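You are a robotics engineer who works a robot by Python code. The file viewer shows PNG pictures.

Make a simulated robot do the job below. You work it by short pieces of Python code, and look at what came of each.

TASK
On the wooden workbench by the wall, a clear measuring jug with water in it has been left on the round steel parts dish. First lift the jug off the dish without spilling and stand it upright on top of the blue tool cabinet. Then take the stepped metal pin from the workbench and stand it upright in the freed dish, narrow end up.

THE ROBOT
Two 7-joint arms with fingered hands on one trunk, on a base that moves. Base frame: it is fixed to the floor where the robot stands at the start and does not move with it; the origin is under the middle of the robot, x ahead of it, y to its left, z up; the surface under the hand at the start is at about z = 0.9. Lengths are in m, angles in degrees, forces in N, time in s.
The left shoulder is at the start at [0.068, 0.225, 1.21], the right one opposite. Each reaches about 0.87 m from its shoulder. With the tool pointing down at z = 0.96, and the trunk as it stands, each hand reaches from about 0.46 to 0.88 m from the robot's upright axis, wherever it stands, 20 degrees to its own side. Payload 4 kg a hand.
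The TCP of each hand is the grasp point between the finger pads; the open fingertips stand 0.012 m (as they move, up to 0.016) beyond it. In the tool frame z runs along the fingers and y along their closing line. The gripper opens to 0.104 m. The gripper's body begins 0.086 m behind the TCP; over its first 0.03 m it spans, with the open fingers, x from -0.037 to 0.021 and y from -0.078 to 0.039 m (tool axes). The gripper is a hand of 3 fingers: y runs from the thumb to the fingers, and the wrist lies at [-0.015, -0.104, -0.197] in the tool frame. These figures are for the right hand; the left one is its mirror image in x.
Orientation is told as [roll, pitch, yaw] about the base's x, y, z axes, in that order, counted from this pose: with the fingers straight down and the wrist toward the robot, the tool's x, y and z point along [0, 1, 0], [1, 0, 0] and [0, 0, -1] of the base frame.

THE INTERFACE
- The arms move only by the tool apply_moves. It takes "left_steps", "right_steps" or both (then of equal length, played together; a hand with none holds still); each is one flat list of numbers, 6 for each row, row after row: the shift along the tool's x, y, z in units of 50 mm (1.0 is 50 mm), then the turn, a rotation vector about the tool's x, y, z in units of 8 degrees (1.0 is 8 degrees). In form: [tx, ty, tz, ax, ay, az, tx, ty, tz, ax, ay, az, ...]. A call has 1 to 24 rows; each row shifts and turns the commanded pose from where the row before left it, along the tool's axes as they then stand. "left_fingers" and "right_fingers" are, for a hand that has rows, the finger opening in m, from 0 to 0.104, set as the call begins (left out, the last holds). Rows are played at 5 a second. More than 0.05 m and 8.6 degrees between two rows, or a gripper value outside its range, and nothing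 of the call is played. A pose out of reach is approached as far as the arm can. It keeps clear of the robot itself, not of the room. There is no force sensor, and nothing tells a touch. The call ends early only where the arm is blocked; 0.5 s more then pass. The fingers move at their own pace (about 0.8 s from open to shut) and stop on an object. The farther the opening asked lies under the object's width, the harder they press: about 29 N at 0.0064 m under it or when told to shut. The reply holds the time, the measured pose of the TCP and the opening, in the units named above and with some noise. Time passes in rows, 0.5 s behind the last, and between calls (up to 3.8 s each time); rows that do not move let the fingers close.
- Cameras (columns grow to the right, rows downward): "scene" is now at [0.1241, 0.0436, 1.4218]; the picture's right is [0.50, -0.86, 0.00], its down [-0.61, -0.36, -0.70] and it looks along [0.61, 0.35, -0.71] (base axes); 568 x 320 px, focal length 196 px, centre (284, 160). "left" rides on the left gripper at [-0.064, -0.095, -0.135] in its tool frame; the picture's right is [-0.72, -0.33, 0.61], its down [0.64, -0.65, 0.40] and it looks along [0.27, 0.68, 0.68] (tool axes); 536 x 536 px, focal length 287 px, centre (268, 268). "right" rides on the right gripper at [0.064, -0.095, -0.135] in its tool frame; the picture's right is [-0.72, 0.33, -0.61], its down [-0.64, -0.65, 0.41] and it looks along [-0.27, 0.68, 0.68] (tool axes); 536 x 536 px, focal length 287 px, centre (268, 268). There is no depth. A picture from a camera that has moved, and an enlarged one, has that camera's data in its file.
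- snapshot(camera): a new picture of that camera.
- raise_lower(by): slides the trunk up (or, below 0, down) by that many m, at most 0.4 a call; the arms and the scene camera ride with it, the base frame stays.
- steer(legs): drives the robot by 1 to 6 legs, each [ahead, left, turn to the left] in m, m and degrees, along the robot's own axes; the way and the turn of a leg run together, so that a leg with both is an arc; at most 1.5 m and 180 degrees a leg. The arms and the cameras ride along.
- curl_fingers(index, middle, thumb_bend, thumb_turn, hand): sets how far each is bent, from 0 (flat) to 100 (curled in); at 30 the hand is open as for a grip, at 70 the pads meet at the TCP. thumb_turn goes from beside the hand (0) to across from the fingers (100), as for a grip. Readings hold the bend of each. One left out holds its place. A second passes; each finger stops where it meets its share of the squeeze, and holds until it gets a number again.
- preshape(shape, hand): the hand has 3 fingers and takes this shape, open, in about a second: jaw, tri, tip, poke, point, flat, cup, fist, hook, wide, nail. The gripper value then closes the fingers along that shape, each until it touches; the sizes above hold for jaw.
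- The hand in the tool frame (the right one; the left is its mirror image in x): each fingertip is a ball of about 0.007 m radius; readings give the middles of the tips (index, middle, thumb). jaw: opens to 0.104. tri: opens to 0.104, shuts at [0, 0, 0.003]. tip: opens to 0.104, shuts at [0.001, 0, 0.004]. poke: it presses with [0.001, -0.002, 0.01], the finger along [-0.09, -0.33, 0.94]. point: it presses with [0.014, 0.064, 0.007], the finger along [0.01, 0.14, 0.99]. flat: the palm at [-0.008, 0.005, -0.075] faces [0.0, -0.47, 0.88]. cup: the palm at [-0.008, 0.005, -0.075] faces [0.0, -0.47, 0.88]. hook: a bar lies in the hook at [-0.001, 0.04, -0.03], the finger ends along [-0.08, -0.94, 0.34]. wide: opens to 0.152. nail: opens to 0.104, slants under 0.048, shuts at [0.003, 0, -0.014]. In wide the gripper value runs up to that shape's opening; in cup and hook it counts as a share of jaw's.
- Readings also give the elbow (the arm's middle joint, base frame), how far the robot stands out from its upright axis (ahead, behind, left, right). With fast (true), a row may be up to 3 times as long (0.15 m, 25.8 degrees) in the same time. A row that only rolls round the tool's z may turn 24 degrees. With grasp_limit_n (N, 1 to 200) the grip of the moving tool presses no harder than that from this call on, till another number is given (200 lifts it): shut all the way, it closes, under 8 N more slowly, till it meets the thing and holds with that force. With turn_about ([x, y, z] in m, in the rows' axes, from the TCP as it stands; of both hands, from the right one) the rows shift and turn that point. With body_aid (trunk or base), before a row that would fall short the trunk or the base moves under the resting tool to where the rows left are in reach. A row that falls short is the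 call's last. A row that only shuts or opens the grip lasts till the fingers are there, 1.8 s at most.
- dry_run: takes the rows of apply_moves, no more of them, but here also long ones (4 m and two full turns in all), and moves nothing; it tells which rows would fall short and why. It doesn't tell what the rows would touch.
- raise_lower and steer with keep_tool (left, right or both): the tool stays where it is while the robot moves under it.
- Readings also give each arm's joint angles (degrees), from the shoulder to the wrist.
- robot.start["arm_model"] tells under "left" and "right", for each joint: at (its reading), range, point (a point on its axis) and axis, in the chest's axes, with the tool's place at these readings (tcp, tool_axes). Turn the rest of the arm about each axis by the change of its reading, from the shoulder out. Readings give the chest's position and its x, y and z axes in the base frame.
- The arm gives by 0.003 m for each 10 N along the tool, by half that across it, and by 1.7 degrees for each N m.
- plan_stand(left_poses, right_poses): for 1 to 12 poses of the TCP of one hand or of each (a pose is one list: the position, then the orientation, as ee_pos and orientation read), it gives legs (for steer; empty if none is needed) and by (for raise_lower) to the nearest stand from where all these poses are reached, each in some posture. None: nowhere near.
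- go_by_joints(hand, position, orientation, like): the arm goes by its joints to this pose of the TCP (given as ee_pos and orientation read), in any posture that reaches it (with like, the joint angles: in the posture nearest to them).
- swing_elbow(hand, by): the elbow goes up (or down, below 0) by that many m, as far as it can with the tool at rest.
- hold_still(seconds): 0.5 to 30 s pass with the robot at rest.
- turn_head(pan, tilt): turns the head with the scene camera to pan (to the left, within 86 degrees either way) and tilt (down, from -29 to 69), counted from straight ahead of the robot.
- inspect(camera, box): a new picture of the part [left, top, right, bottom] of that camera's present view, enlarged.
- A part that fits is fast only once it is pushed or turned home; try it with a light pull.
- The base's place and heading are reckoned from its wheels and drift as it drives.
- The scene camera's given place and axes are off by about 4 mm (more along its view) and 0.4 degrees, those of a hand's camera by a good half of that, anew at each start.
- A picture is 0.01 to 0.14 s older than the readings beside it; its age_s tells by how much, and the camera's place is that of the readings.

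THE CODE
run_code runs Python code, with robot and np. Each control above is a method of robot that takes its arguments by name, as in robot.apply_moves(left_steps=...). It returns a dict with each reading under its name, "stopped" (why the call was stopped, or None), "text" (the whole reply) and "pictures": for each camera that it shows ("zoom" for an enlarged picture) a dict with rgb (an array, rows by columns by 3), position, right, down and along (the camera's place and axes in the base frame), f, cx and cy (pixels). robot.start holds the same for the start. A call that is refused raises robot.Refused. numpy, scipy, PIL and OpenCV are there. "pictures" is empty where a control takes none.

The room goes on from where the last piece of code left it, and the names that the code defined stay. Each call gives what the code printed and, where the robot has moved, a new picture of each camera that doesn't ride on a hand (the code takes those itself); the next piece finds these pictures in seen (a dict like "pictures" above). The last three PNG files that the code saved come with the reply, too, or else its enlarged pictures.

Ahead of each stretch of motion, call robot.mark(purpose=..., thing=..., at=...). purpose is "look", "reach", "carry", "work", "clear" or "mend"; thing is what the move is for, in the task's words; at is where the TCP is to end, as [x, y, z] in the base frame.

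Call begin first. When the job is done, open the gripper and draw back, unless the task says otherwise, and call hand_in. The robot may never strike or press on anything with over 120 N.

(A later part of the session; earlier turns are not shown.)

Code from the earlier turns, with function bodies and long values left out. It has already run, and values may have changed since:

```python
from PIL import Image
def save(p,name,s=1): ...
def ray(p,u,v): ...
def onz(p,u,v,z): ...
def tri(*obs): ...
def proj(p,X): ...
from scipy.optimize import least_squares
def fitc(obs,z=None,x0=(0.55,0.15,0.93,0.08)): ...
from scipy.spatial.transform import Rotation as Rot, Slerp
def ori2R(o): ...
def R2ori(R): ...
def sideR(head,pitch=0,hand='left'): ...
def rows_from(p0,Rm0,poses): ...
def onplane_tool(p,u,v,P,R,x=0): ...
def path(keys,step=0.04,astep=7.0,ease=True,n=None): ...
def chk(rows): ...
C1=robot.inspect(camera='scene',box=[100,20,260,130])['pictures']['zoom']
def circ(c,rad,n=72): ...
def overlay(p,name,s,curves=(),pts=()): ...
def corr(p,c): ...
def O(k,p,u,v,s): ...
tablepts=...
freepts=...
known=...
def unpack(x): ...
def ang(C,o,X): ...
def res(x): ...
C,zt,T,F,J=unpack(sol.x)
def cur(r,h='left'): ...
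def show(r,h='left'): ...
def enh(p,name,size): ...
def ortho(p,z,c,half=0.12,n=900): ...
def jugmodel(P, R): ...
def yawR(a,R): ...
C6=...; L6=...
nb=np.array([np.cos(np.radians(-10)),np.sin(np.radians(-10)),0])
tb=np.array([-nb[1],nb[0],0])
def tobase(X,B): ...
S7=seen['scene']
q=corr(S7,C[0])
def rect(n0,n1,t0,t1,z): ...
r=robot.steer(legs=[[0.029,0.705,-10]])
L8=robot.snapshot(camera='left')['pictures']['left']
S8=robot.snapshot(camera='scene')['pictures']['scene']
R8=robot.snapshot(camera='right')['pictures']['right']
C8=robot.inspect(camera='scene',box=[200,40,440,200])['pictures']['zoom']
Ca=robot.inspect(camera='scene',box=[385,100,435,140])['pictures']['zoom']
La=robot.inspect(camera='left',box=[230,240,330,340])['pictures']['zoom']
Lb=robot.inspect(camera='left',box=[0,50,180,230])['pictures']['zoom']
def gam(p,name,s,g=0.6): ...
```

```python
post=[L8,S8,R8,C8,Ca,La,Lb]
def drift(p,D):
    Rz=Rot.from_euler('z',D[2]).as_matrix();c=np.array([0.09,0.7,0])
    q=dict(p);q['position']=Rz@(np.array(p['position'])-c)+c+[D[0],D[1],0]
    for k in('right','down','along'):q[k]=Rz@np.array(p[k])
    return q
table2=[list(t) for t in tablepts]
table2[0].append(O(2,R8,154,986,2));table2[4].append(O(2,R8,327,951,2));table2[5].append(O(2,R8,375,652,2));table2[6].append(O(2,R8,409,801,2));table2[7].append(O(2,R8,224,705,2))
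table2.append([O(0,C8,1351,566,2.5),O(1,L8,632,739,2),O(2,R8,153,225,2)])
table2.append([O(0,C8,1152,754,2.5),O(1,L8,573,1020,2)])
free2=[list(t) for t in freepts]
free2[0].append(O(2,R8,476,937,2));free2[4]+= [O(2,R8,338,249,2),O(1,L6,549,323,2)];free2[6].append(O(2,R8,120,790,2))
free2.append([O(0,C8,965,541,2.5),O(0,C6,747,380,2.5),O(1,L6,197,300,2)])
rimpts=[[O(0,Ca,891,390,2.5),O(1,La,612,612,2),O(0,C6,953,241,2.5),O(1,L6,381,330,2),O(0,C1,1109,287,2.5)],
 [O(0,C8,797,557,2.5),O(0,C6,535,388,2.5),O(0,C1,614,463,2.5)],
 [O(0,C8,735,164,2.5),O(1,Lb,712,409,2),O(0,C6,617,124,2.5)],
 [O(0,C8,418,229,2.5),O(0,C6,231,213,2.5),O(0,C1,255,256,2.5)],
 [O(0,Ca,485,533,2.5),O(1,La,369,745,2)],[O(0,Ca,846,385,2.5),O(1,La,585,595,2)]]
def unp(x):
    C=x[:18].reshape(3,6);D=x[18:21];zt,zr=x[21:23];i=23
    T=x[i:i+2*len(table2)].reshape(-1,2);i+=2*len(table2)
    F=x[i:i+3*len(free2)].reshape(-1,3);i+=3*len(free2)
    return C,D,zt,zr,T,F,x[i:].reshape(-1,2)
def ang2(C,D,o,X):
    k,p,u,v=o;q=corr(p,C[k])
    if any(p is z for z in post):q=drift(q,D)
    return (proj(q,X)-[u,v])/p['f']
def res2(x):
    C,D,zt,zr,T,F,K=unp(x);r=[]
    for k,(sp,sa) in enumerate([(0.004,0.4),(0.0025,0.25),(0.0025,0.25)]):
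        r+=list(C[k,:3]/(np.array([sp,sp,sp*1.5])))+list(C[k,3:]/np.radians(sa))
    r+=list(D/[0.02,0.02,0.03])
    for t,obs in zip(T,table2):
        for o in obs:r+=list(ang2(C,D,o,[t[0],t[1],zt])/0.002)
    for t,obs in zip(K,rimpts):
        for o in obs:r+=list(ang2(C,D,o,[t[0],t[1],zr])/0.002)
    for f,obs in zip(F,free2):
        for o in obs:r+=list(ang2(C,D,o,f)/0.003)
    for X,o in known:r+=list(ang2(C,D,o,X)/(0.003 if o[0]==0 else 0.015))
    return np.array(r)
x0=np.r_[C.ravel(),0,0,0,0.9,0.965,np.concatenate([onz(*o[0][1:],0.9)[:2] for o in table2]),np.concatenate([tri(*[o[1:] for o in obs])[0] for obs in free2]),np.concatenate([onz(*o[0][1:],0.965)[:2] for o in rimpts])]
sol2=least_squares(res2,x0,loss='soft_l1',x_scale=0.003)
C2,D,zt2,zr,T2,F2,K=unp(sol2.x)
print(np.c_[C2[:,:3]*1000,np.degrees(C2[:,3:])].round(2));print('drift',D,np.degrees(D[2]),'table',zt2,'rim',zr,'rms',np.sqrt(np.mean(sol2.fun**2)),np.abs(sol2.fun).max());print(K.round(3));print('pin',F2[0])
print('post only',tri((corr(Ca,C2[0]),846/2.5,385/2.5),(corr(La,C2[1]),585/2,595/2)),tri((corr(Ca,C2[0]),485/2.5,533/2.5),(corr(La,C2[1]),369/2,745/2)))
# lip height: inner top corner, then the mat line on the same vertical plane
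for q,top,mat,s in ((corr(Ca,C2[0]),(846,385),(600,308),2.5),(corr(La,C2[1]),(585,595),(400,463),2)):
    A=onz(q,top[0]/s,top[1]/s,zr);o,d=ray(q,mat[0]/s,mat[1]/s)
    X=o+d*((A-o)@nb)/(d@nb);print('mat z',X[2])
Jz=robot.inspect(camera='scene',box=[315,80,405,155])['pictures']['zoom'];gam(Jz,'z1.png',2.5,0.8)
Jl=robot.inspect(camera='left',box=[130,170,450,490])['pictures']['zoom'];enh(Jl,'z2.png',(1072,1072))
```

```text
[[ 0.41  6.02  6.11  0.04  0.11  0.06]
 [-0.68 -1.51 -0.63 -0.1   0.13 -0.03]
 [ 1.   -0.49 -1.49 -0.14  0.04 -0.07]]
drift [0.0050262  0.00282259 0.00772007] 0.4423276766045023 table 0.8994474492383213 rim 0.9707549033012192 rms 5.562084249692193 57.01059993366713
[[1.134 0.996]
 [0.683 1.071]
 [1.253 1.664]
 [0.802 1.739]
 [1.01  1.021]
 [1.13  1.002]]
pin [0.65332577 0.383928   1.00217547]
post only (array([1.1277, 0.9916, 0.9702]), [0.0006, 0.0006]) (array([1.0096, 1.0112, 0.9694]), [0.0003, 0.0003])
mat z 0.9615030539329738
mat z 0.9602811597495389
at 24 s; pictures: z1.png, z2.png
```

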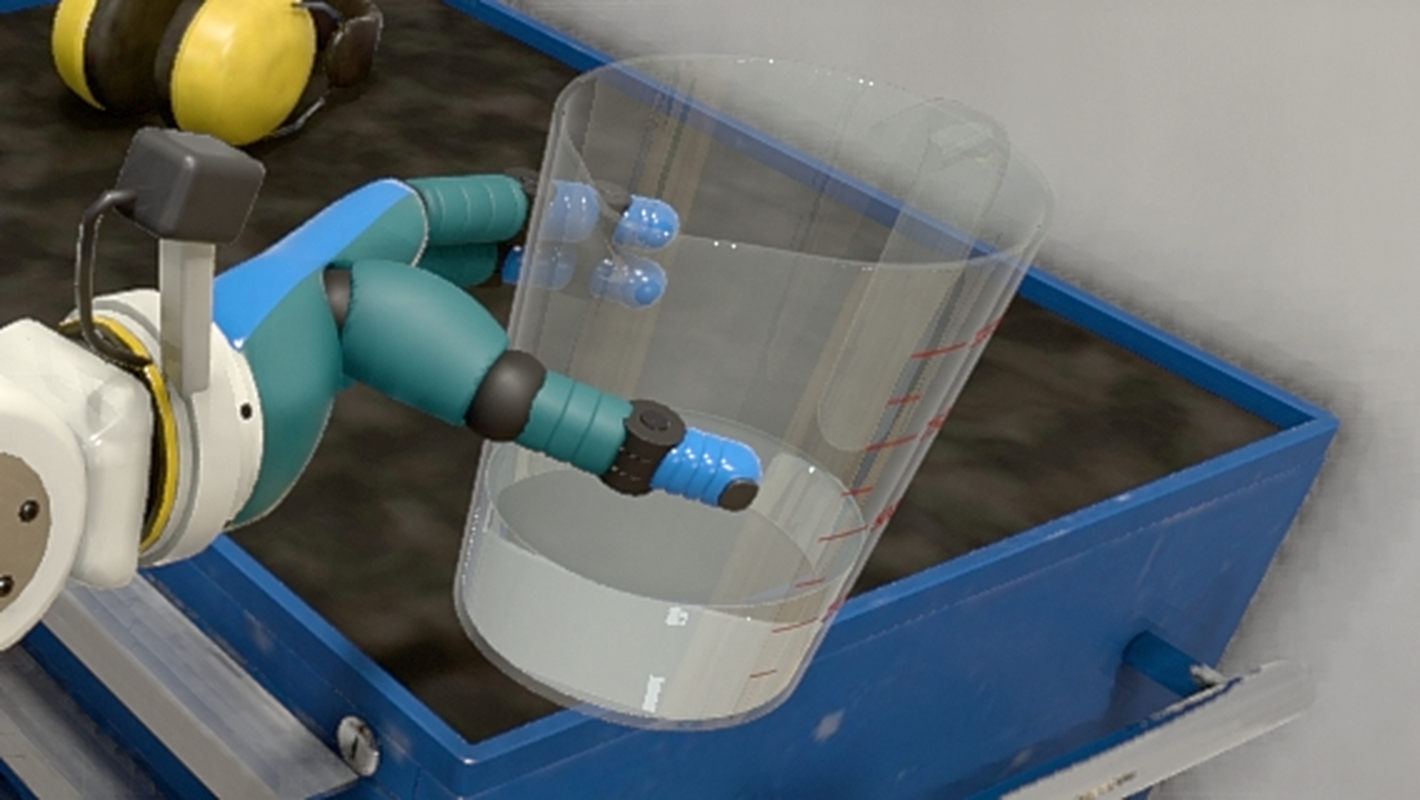

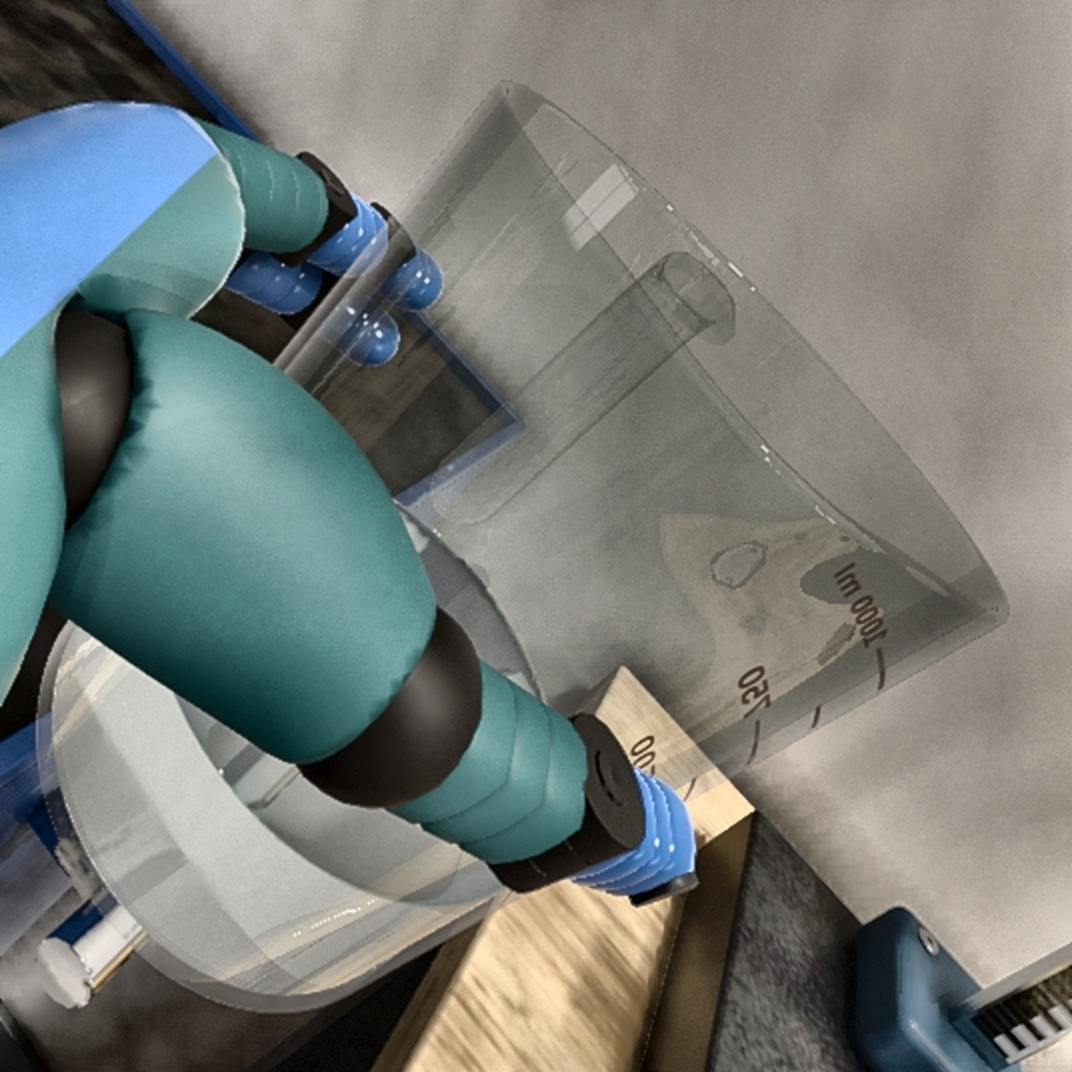

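```python
Cx,Dx,ztx,zrx,Tx,Fx,Kx=unp(sol2.x)
for i,(t,obs) in enumerate(zip(Tx,table2)):
    for o in list(obs):
        e=np.linalg.norm(ang2(Cx,Dx,o,[t[0],t[1],ztx]))
        if e>0.006: print('drop',i,o[0],o[2:],e); table2[i]=[z for z in table2[i] if z is not o]
sol2=least_squares(res2,sol2.x,loss='soft_l1',x_scale=0.003)
C2,D,zt2,zr,T2,F2,K=unp(sol2.x)
print(np.c_[C2[:,:3]*1000,np.degrees(C2[:,3:])].round(2));print('drift',D,np.degrees(D[2]),'table',zt2,'rim',zr,'rms',np.sqrt(np.mean(sol2.fun**2)),np.abs(sol2.fun).max());print(K.round(3));print('pin',F2[0])
def circ3(c,ax,rad,n=721):
    ax=ax/np.linalg.norm(ax);e1=np.cross(ax,[0,1,0]);e1/=np.linalg.norm(e1);e2=np.cross(ax,e1)
    a=np.linspace(0,2*np.pi,n)[:,None];return c+rad*(np.cos(a)*e1+np.sin(a)*e2)
def cres(q,ring,pts,s):
    uv=proj(q,ring);r=[]
    for u,v in pts:
        w=np.array([u/s,v/s]);j=min(np.argmin(np.linalg.norm(uv-w,axis=1)),len(uv)-2)
        t=uv[j+1]-uv[j];t/=np.linalg.norm(t);e=w-uv[j];r.append((t[0]*e[1]-t[1]*e[0])/q['f'])
    return r
rS=[(555,105),(575,78),(612,62),(680,54),(775,60),(865,81),(1045,185),(1055,212),(1030,250),(960,266),(880,265)]
bS=[(454,595),(470,645),(520,688),(590,716),(670,730),(740,723),(790,695)]
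rL=[(505,80),(550,100),(620,158),(670,208),(753,290),(870,410),(960,520),(1005,595),(1007,615)]
bL=[(38,700),(38,770),(65,850),(130,945),(210,1000),(290,1013),(340,1000)]
qs=corr(Jz,C2[0]);ql=corr(Jl,C2[1])
def rj(x):
    ax=np.array([x[3],x[4],1]);ax/=np.linalg.norm(ax)
    b=circ3(x[:3],ax,x[6]);t=circ3(x[:3]+ax*x[5],ax,x[7])
    return np.array(cres(qs,t,rS,2.5)+cres(qs,b,bS,2.5)+cres(ql,t,rL,2)+cres(ql,b,bL,2))/0.003
sj=least_squares(rj,[0.675,1.02,1.058,0,0,0.144,0.048,0.06],x_scale=0.003);print(sj.x.round(4),np.std(sj.fun))
pl,Rl=cur(r);axj=np.array([sj.x[3],sj.x[4],1]);axj/=np.linalg.norm(axj)
bot_t=Rl.T@(sj.x[:3]-pl);ax_t=Rl.T@axj;print('bottom in tool',bot_t,'axis in tool',ax_t,'tilt',np.degrees(np.arccos(axj[2])))
```

```text
drop 6 0 (457.6, 74.0) 0.009626839540426077
drop 6 1 (158.0, 32.0) 0.011977079147930532
drop 6 2 (204.5, 400.5) 0.15337410196663623
[[ 0.47  5.89  5.62  0.02  0.1   0.04]
 [-0.45 -1.38 -1.2  -0.09  0.13 -0.07]
 [ 0.75 -0.41  0.09 -0.15 -0.04 -0.02]]
drift [0.00352046 0.00225023 0.00684393] 0.39212812063212266 table 0.8997730035016706 rim 0.971246708467614 rms 0.389576739141311 1.4716507825600929
[[1.132 0.994]
 [0.682 1.07 ]
 [1.25  1.661]
 [0.8   1.736]
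 [1.008 1.019]
 [1.127 1.001]]
pin [0.65226587 0.38379594 1.00250692]
[ 0.6778  1.0219  1.0546  0.034  -0.0488  0.145   0.0508  0.0603] 0.7920808478517543
bottom in tool [0.08922701 0.00671947 0.01972518] axis in tool [-0.99697181 -0.0064587  -0.07749507] tilt 3.4033742648642256
at 24 s; pictures: none, as the robot has not moved
```

```python
zmat=0.961
tgt=0.62*nb+1.315*tb;tgt[2]=zmat
lev=Rot.from_rotvec(np.cross(axj,[0,0,1])).as_matrix()
Rp=yawR(16,lev@Rl)
Pp=tgt-Rp@bot_t
print(tgt,Pp,R2ori(Rp),Rp@ax_t)
Rm=Slerp([0,1],Rot.from_matrix([Rl,Rp]))(0.7).as_matrix()
mid=pl+(Pp-pl)*0.72;mid[2]=1.125
ps=path([(pl,Rl),(mid,Rm),(Pp+[0,0,0.045],Rp),(Pp+[0,0,0.012],Rp)],step=0.024)
rows=rows_from(pl,Rl,ps);d=robot.dry_run(left_steps=rows)['text'];print(chk(rows),d)
if 'every row is in reach' in d:
    robot.mark(purpose='carry',thing='measuring jug',at=[float(x) for x in Pp])
    r=robot.apply_moves(left_steps=rows);show(r)
    def jm(P,R):
        b=P+R@bot_t;a=R@ax_t
        return [circ3(b,a,0.0508,60),circ3(b+a*0.145,a,0.0603,60)]
    L9=robot.snapshot(camera='left')['pictures']['left']
    J9=robot.inspect(camera='scene',box=[290,70,400,155])['pictures']['zoom']
    overlay(corr(L9,C2[1]),'z1.png',2,jm(*cur(r)));overlay(corr(J9,C2[0]),'z2.png',2.5,jm(*cur(r)))
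```

```text
[0.83892816 1.18736033 0.961     ] [0.82481177 1.18829894 1.05152923] [-85.55333741   0.36972396  60.49503182] [ 2.70870398e-05 -2.20461057e-05  9.99999999e-01]
(14, np.float64(0.0274), np.float64(1.54)) every row is in reach
left fingertips at the last pose, as now bent (base frame): [[0.857, 1.246, 1.068], [0.858, 1.244, 1.051], [0.8, 1.141, 1.062]]
None {'time_s': 28.4, 'left_ee_pos': [0.827, 1.19, 1.0625], 'left_orientation': [-85.3, 0.4, 60.4], 'left_grip_width': 0.1029, 'left_shape': 'wide', 'left_bend': [29.0, 28.0, 36.0, 98.0], 'left_fingertips': [[-0.005, 0.0642, -0.0013], [0.0123, 0.0626, 0.0017], [0.0012, -0.0557, 0.0018]], 'left_joint angles': [11.3, 32.5, 35.9, 87.0, 47.3, -31.4, 63.3], 'left_elbow': [0.3196, 1.075, 0.9611], "left joints allow a turn about the tool's z of": [10.0, -130.0], 'robot x, y, heading': [0.0913, 0.704, -10.5], 'chest position': [0.0935, 0.7064, 1.2094]}
at 28 s; pictures: scene, z1.png, z2.png
```

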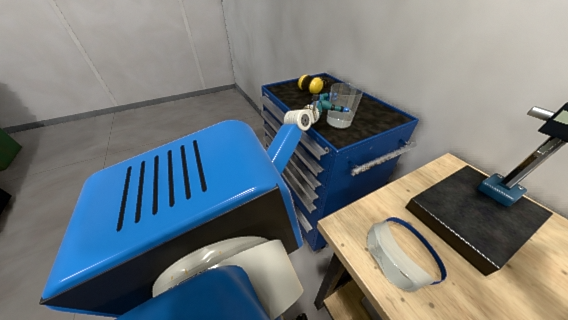

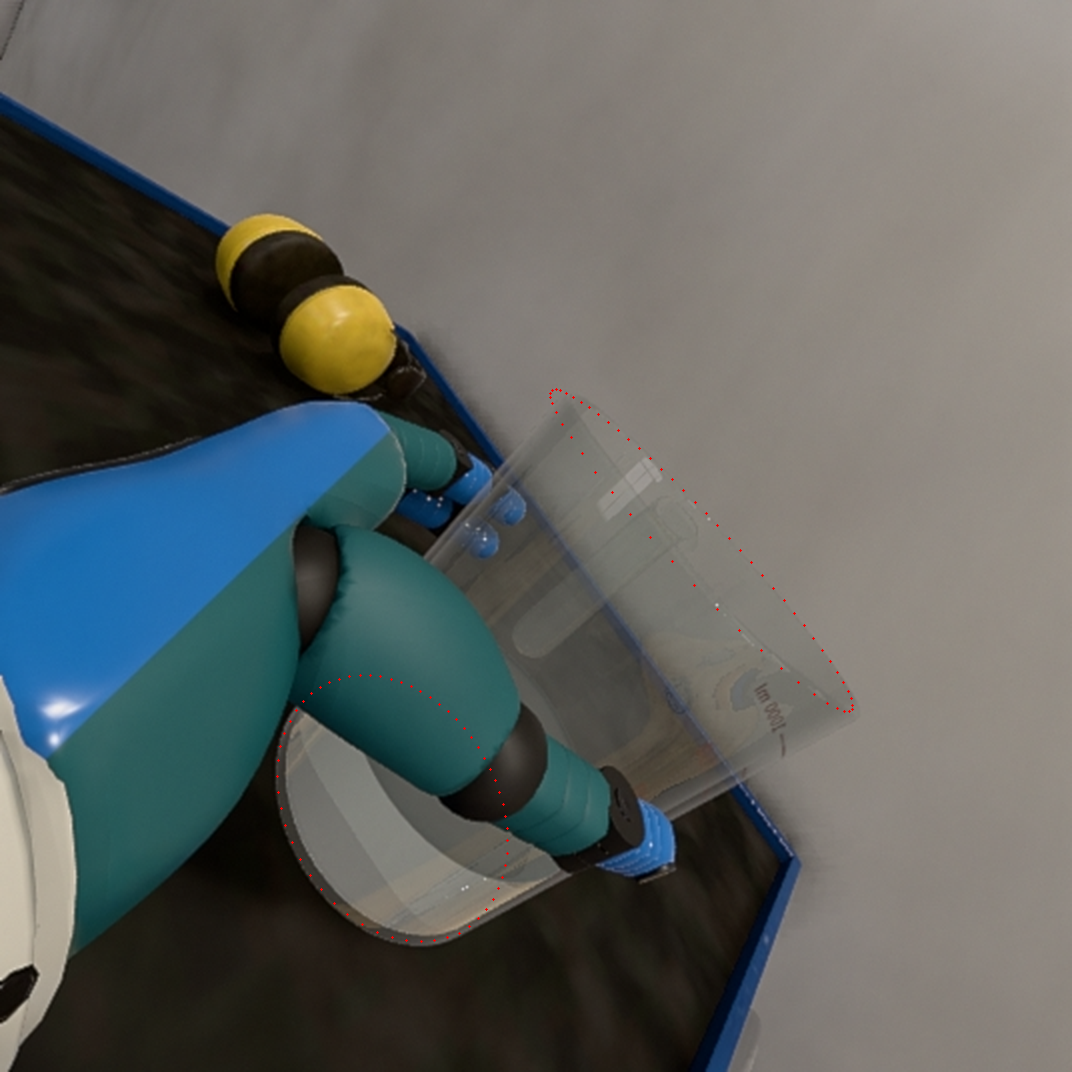

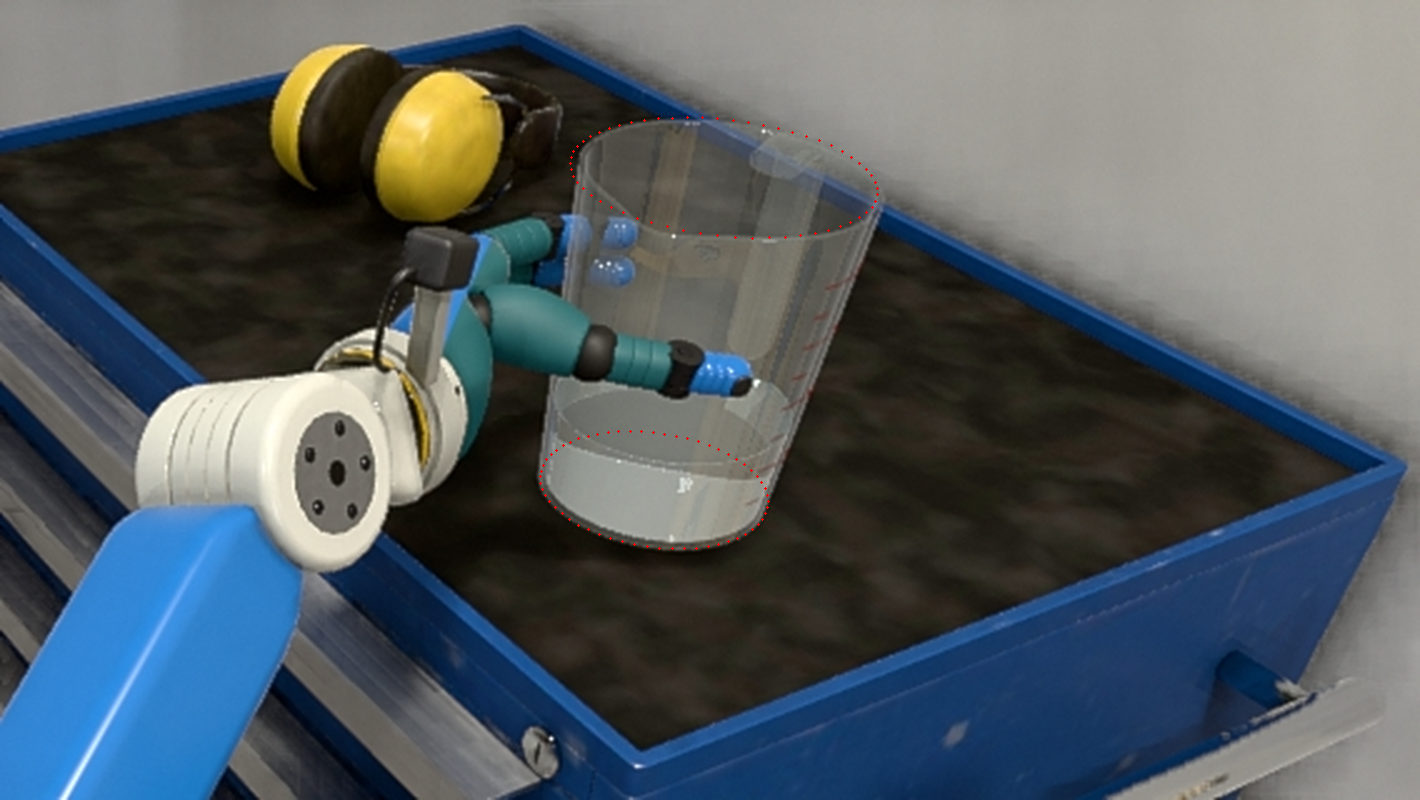

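```python
pl,Rl=cur(r)
ps=[(pl+[0,0,-dz],Rl) for dz in (0.004,0.008,0.011,0.0135)]
r=robot.apply_moves(left_steps=rows_from(pl,Rl,ps));show(r)
L10=robot.snapshot(camera='left')['pictures']['left']
J10=robot.inspect(camera='scene',box=[290,70,400,155])['pictures']['zoom']
overlay(corr(L10,C2[1]),'z1.png',2,jm(*cur(r)));overlay(corr(J10,C2[0]),'z2.png',2.5,jm(*cur(r)))
```

```text
None {'time_s': 29.9, 'left_ee_pos': [0.8255, 1.1881, 1.0506], 'left_orientation': [-85.5, 0.2, 60.4], 'left_grip_width': 0.1029, 'left_shape': 'wide', 'left_bend': [29.0, 28.0, 36.0, 98.0], 'left_fingertips': [[-0.0057, 0.0638, -0.0011], [0.0123, 0.0626, 0.0017], [0.0012, -0.0557, 0.0018]], 'left_joint angles': [10.7, 32.1, 35.2, 85.8, 48.8, -29.4, 61.7], 'left_elbow': [0.315, 1.0747, 0.956], "left joints allow a turn about the tool's z of": [10.0, -130.0], 'robot x, y, heading': [0.0913, 0.704, -10.5], 'chest position': [0.093, 0.7062, 1.2095]}
at 30 s; pictures: scene, z1.png, z2.png
```

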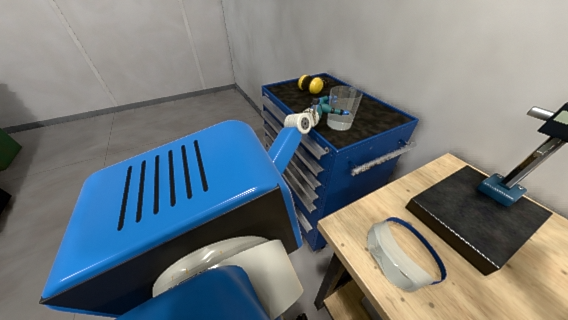

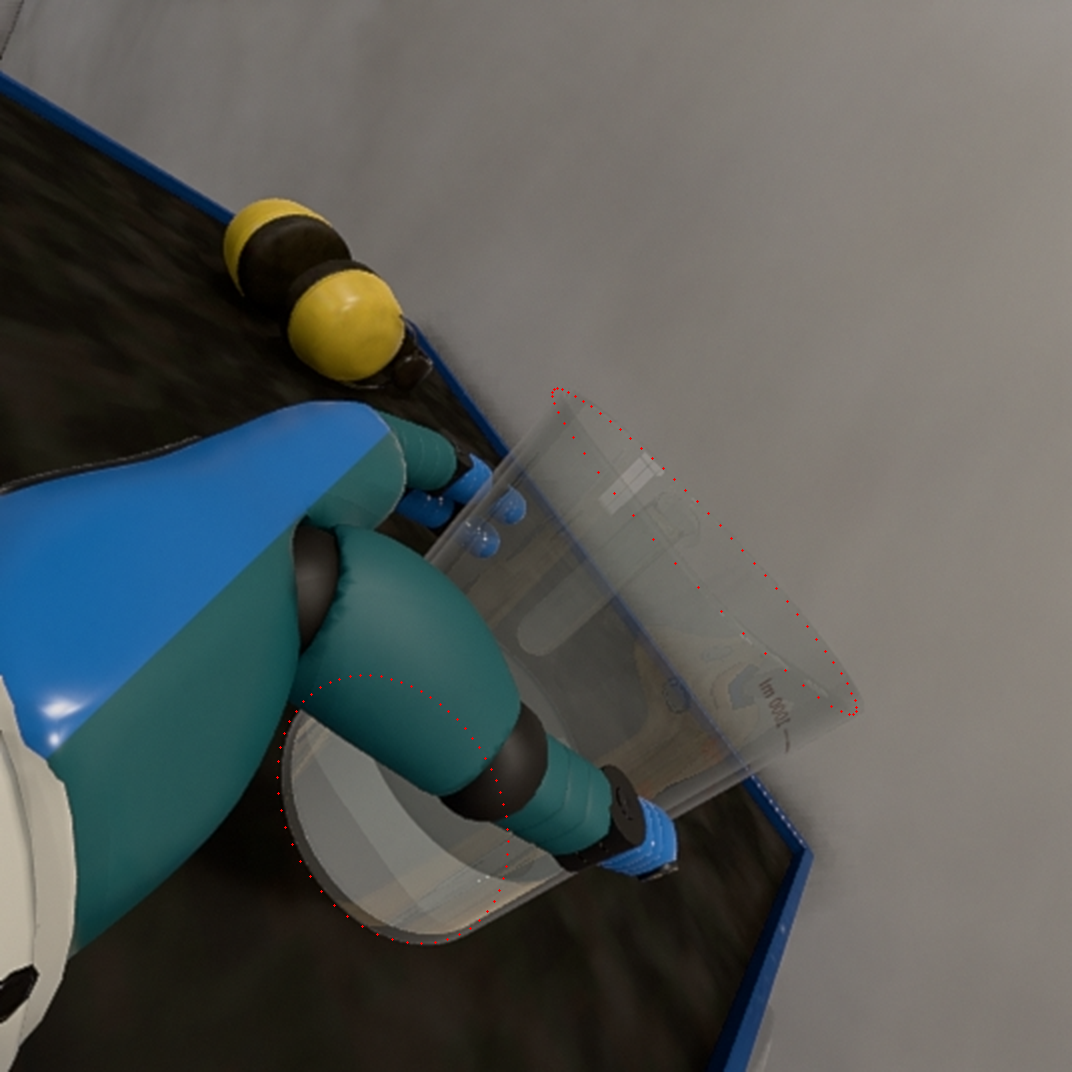

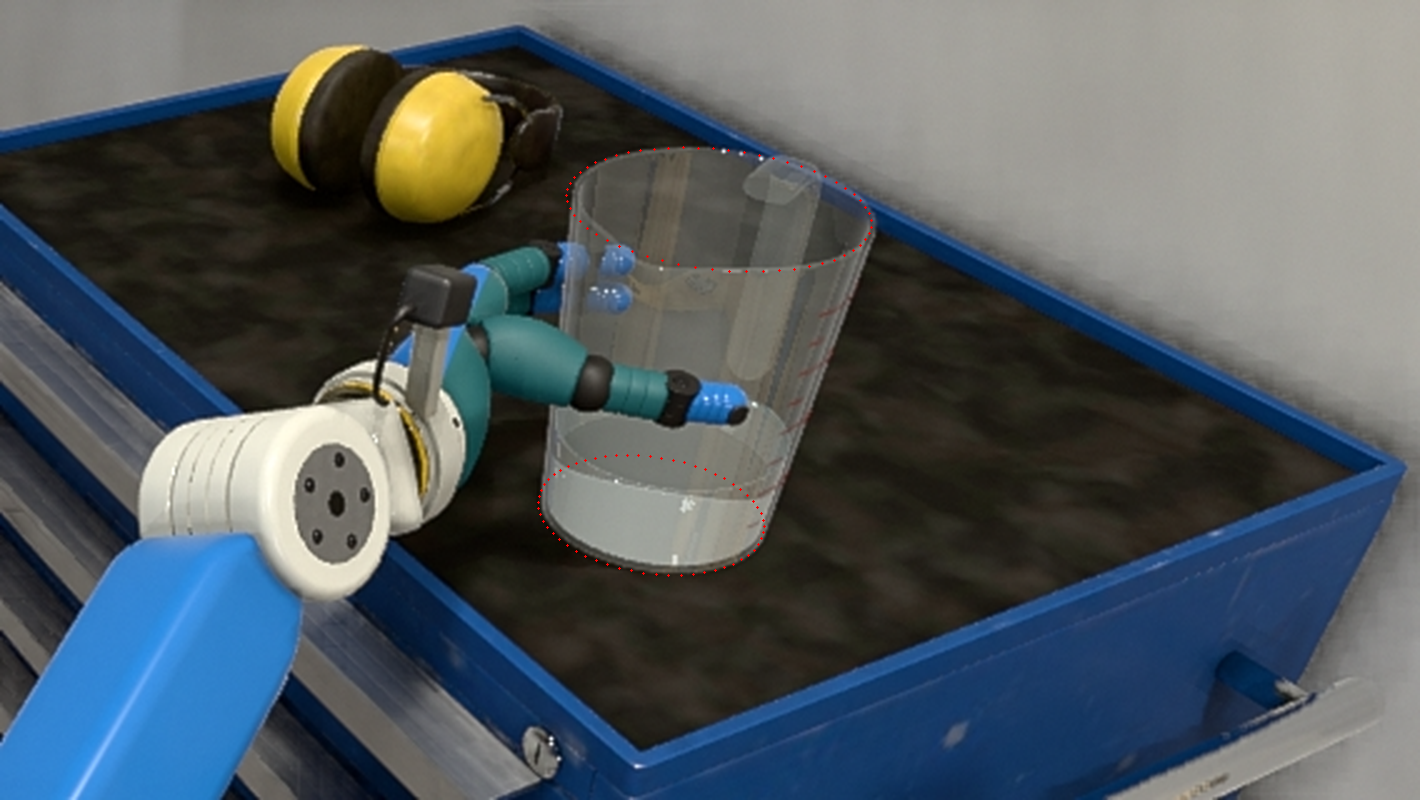

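```python
pl,Rl=cur(r)
back=-Rl[:,2].copy();back[2]=0;back/=np.linalg.norm(back)
Pe=pl+back*0.17+[0,-0.02,0.04]
ps=[(pl,Rl)]*3+path([(pl,Rl),(pl+back*0.085+[0,0,0.004],Rl),(Pe,Rl)],step=0.032)
rows=rows_from(pl,Rl,ps);d=robot.dry_run(left_steps=rows)['text'];print(chk(rows),d)
if 'every row is in reach' in d:
    robot.mark(purpose='clear',thing='measuring jug',at=[float(x) for x in Pe])
    r=robot.apply_moves(left_steps=rows,left_fingers=0.152);show(r)
    L11=robot.snapshot(camera='left')['pictures']['left']
    J11=robot.inspect(camera='scene',box=[290,70,400,155])['pictures']['zoom']
    up=[circ(tgt,0.0508),circ(tgt+[0,0,0.145],0.0603)]
    overlay(corr(L11,C2[1]),'z1.png',2,up);overlay(corr(J11,C2[0]),'z2.png',2.5,up)
```

```text
(11, np.float64(0.0278), np.float64(0.0)) every row is in reach
left fingertips at the last pose, as now bent (base frame): [[0.709, 1.31, 1.096], [0.71, 1.308, 1.078], [0.652, 1.204, 1.089]]
None {'time_s': 34.2, 'left_ee_pos': [0.6783, 1.254, 1.0895], 'left_orientation': [-85.5, 0.2, 60.5], 'left_grip_width': 0.1521, 'left_shape': 'wide', 'left_bend': [14.0, 16.0, 0.0, 100.0], 'left_fingertips': [[-0.0064, 0.0821, -0.0138], [0.0114, 0.0831, -0.0135], [0.0, -0.0843, -0.015]], 'left_joint angles': [-12.3, 35.7, 48.4, 102.7, 67.3, -35.1, 60.9], 'left_elbow': [0.1921, 1.1233, 0.9651], "left joints allow a turn about the tool's z of": [10.0, -160.0], 'robot x, y, heading': [0.0913, 0.704, -10.5], 'chest position': [0.0929, 0.7061, 1.2083]}
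at 34 s; pictures: scene, z1.png, z2.png
```

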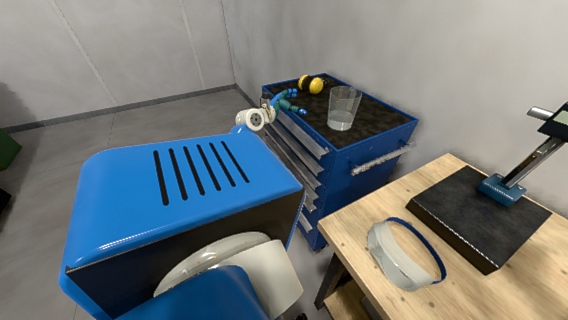

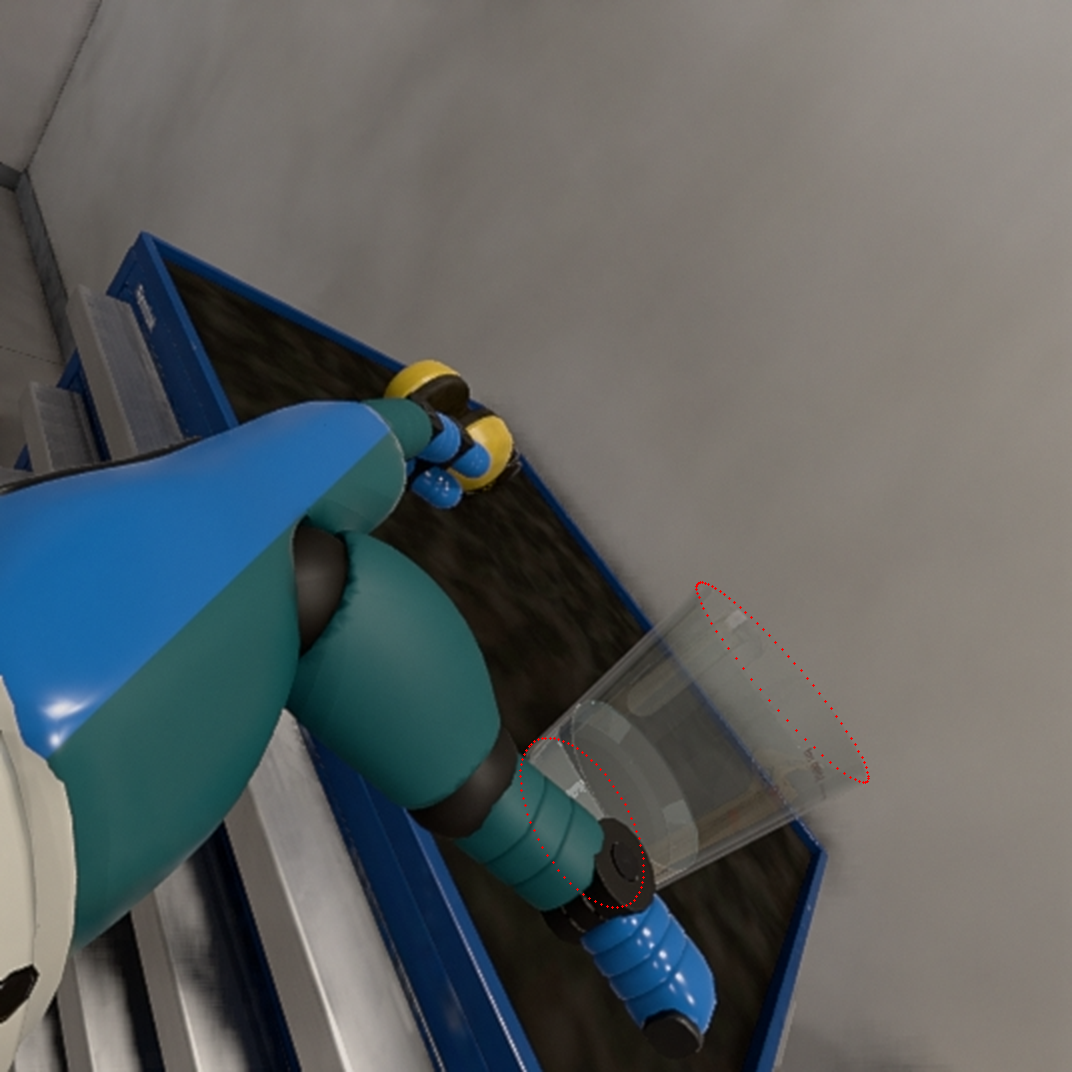

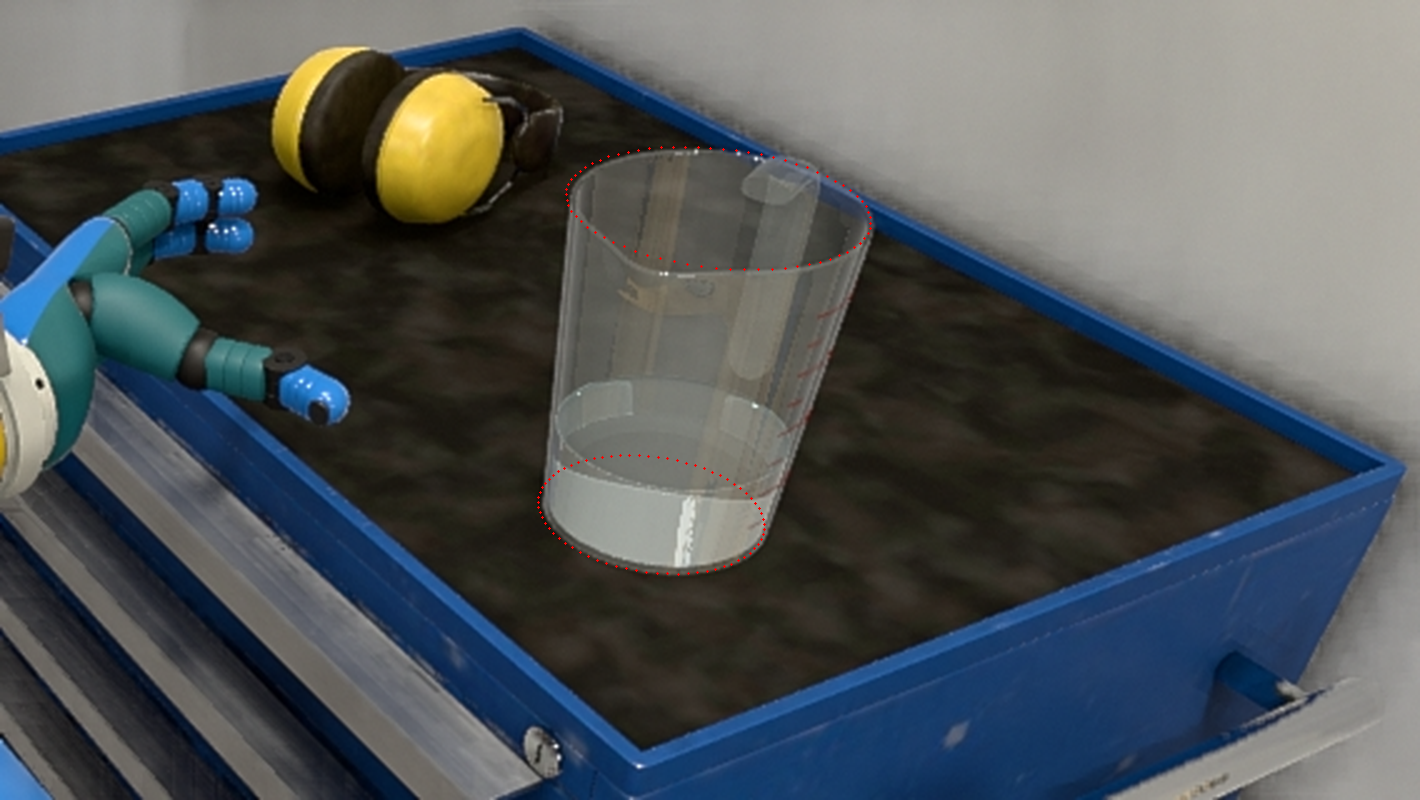

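```python
pr,Rr=cur(r,'right')
robot.mark(purpose='look',thing='stepped metal pin',at=[float(x) for x in pr])
r=robot.turn_head(pan=-25,tilt=42);show(r,'right')
S12=robot.snapshot(camera='scene')['pictures']['scene']
def undrift(X):
    Rz=Rot.from_euler('z',D[2]).as_matrix();c=np.array([0.09,0.7,0])
    return Rz.T@(np.array(X)-c-[D[0],D[1],0])+c
pinT=undrift(F2[0]);dishC=undrift(J[:3]);print(pinT,dishC)
a=proj(S12,pinT);b=proj(S12,dishC);print(a,b)
Z12=robot.inspect(camera='scene',box=[int(a[0]-30),int(min(a[1],b[1])-25),int(b[0]+35),int(max(a[1],b[1])+35)])['pictures']['zoom']
def pinm(top,zb=0.9): return [circ(top,0.02,36),circ([top[0],top[1],zb+0.065],0.025,36),circ([top[0],top[1],zb],0.025,36)]
overlay(corr(Z12,C2[0]),'z1.png',2.5,pinm(pinT)+[circ(dishC,J[3])])
a=proj(R8,pinT)
R12=robot.inspect(camera='right',box=[int(a[0]-70),int(a[1]-50),int(a[0]+30),int(a[1]+50)])['pictures']['zoom']
overlay(corr(R12,C2[2]),'z2.png',2,pinm(pinT))
```

```text
None {'time_s': 36.2, 'right_ee_pos': [0.7015, 0.5332, 1.2273], 'right_orientation': [0.0, 0.1, -10.7], 'right_grip_width': 0.1039, 'right_shape': 'jaw', 'right_bend': [30.0, 30.0, 30.0, 97.0], 'right_fingertips': [[0.0062, 0.0588, 0.0031], [-0.011, 0.0588, 0.004], [-0.0007, -0.0587, 0.0024]], 'right_joint angles': [93.9, 45.6, -54.9, 88.8, -111.9, 94.1, -121.0], 'right_elbow': [0.4042, 0.3081, 1.3051], 'robot x, y, heading': [0.0913, 0.704, -10.5], 'chest position': [0.0929, 0.706, 1.2083]}
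[0.64655287 0.37772919 1.00250692] [0.49644638 0.15518861 0.94296181]
[273.35055698 151.54082855] [348.36424513 163.01857148]
at 36 s; pictures: scene, z1.png, z2.png
```

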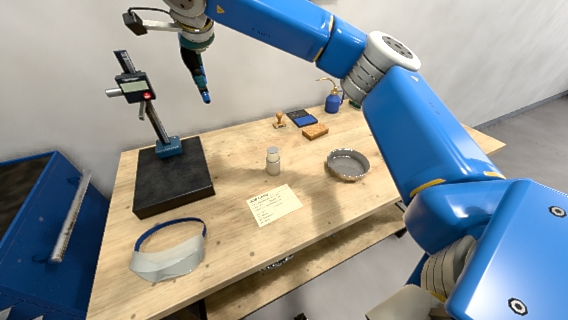

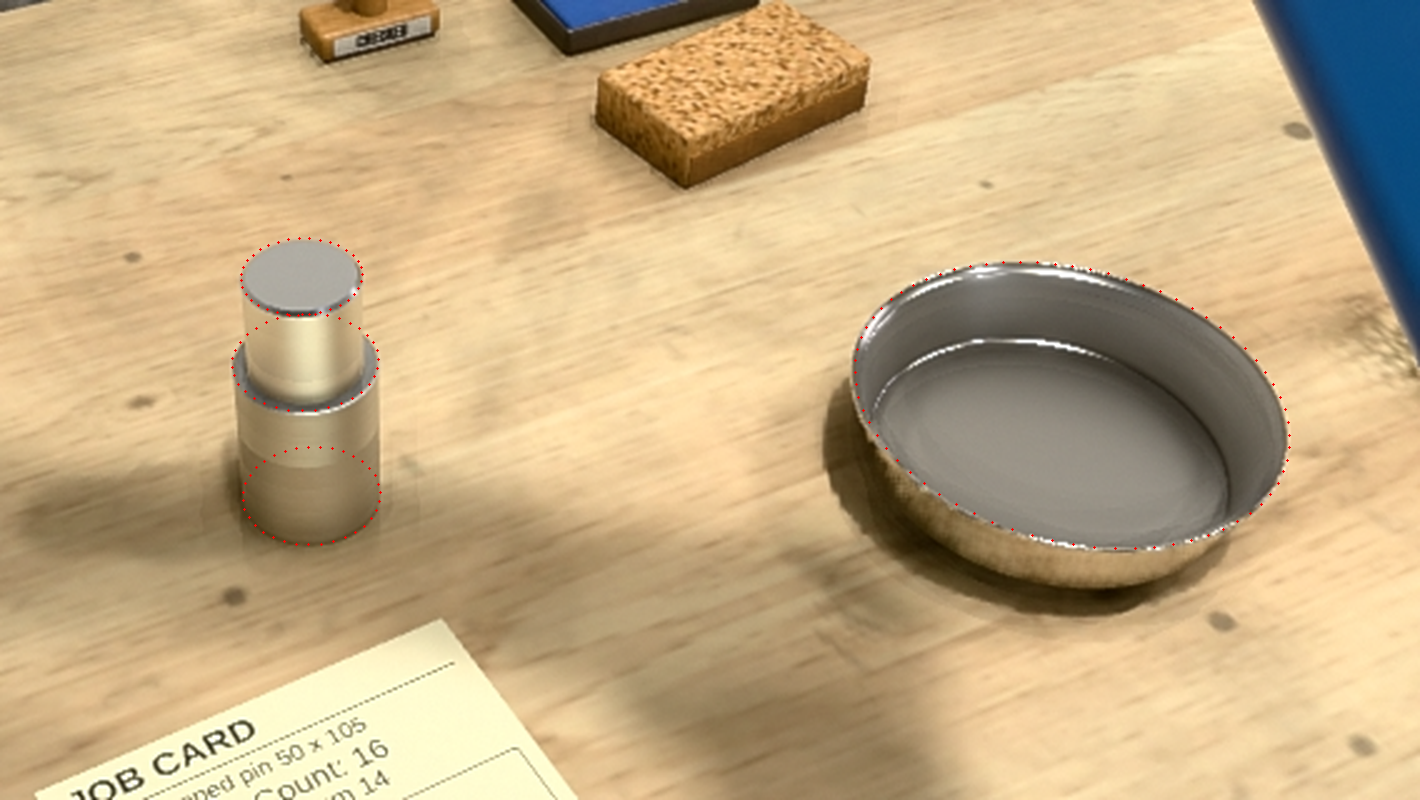

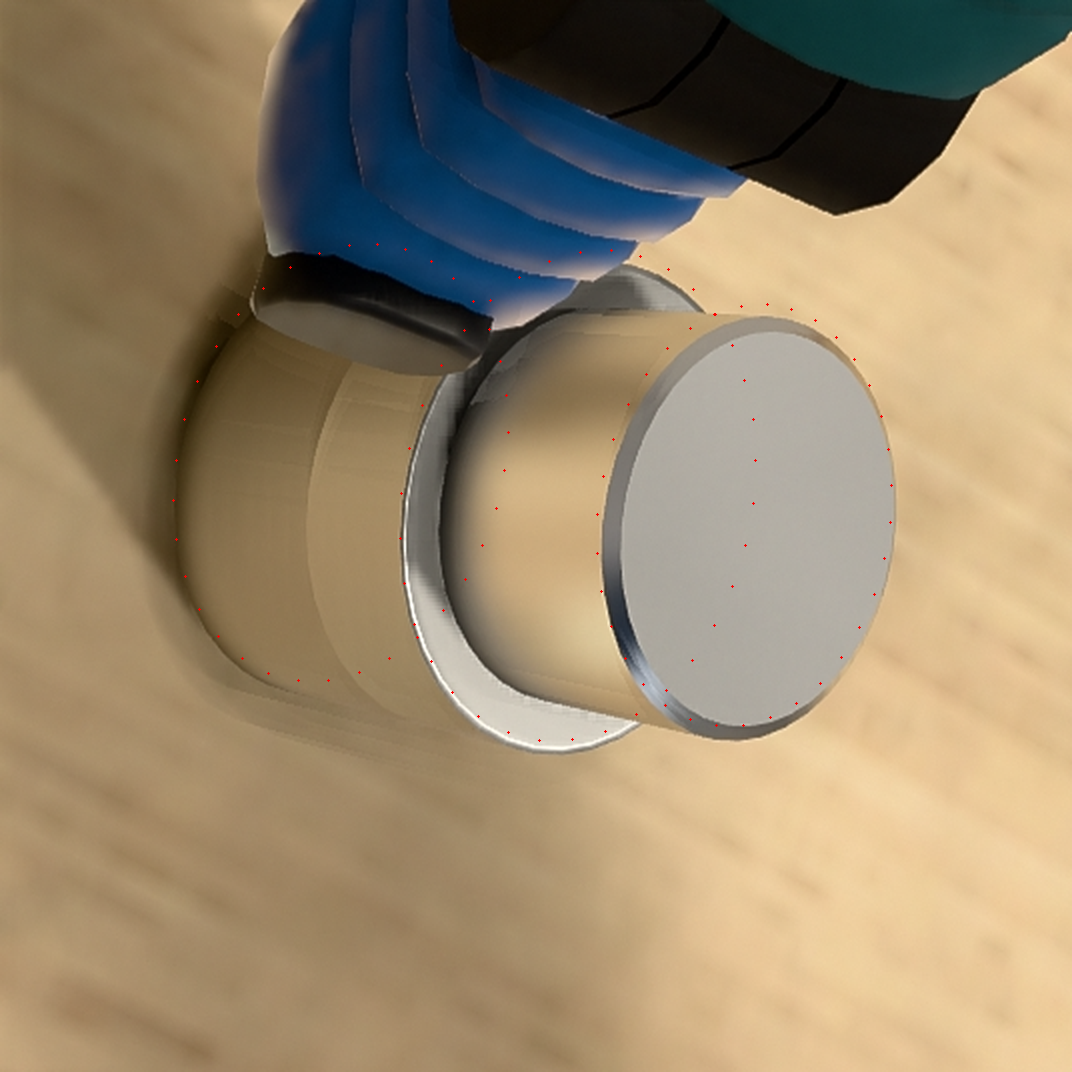

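```python
X,e=tri((corr(Z12,C2[0]),302/2.5,276/2.5),(corr(R12,C2[2]),756/2,528/2));print(X,e)
pr,Rr=cur(r,'right')
Rq=ori2R([0,0,-20])
Gp=np.array([0.6458,0.3775,0.982])+0.0015*Rq[:,0]
ps=path([(pr,Rr),(Gp+[0.004,0.012,0.10],Rq),(Gp+[0,0,0.05],Rq),(Gp,Rq)],step=0.032)
rows=rows_from(pr,Rr,ps)
Rd=ori2R([0,0,-32]);Dp=np.array([0.497,0.156,0.995])
d=robot.dry_run(right_steps=rows_from(pr,Rr,ps+[(Gp+[0,0,0.07],Rq),(Dp+[0,0,0.06],Rd),(Dp,Rd)]))['text'];print(chk(rows),d)
if 'every row is in reach' in d:
    robot.mark(purpose='reach',thing='stepped metal pin',at=[float(x) for x in Gp])
    r=robot.apply_moves(right_steps=rows,right_fingers=0.075);show(r,'right')
    R13=robot.snapshot(camera='right')['pictures']['right']
    Z13=robot.inspect(camera='scene',box=[235,115,315,185])['pictures']['zoom']
    pr,Rr=cur(r,'right');tp=[pr+Rr@np.array(t) for t in r['right_fingertips']]
    overlay(corr(R13,C2[2]),'z1.png',2,pinm([0.6458,0.3775,1.004]),tp);overlay(corr(Z13,C2[0]),'z2.png',2.5,pinm([0.6458,0.3775,1.004]),tp)
```

```text
[0.6449 0.3782 1.0044] [0.0006, 0.0006]
(12, np.float64(0.0337), np.float64(1.35)) every row is in reach
right fingertips at the last pose, as now bent (base frame): [[0.549, 0.129, 0.995], [0.541, 0.114, 0.994], [0.447, 0.185, 0.996]]
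None {'time_s': 39.7, 'right_ee_pos': [0.6455, 0.3781, 0.985], 'right_orientation': [-0.4, -0.1, -20.1], 'right_grip_width': 0.0752, 'right_shape': 'jaw', 'right_bend': [41.0, 41.0, 41.0, 99.0], 'right_fingertips': [[0.0057, 0.0437, 0.0044], [-0.011, 0.0444, 0.0035], [-0.0008, -0.0461, 0.003]], 'right_joint angles': [62.1, 66.8, -61.3, 111.1, -129.9, 74.3, -108.7], 'right_elbow': [0.2944, 0.193, 1.1958], "right joints allow a turn about the tool's z of": [310.0, -40.0], 'robot x, y, heading': [0.0913, 0.704, -10.5], 'chest position': [0.0918, 0.7035, 1.2085]}
at 40 s; pictures: scene, z1.png, z2.png
```

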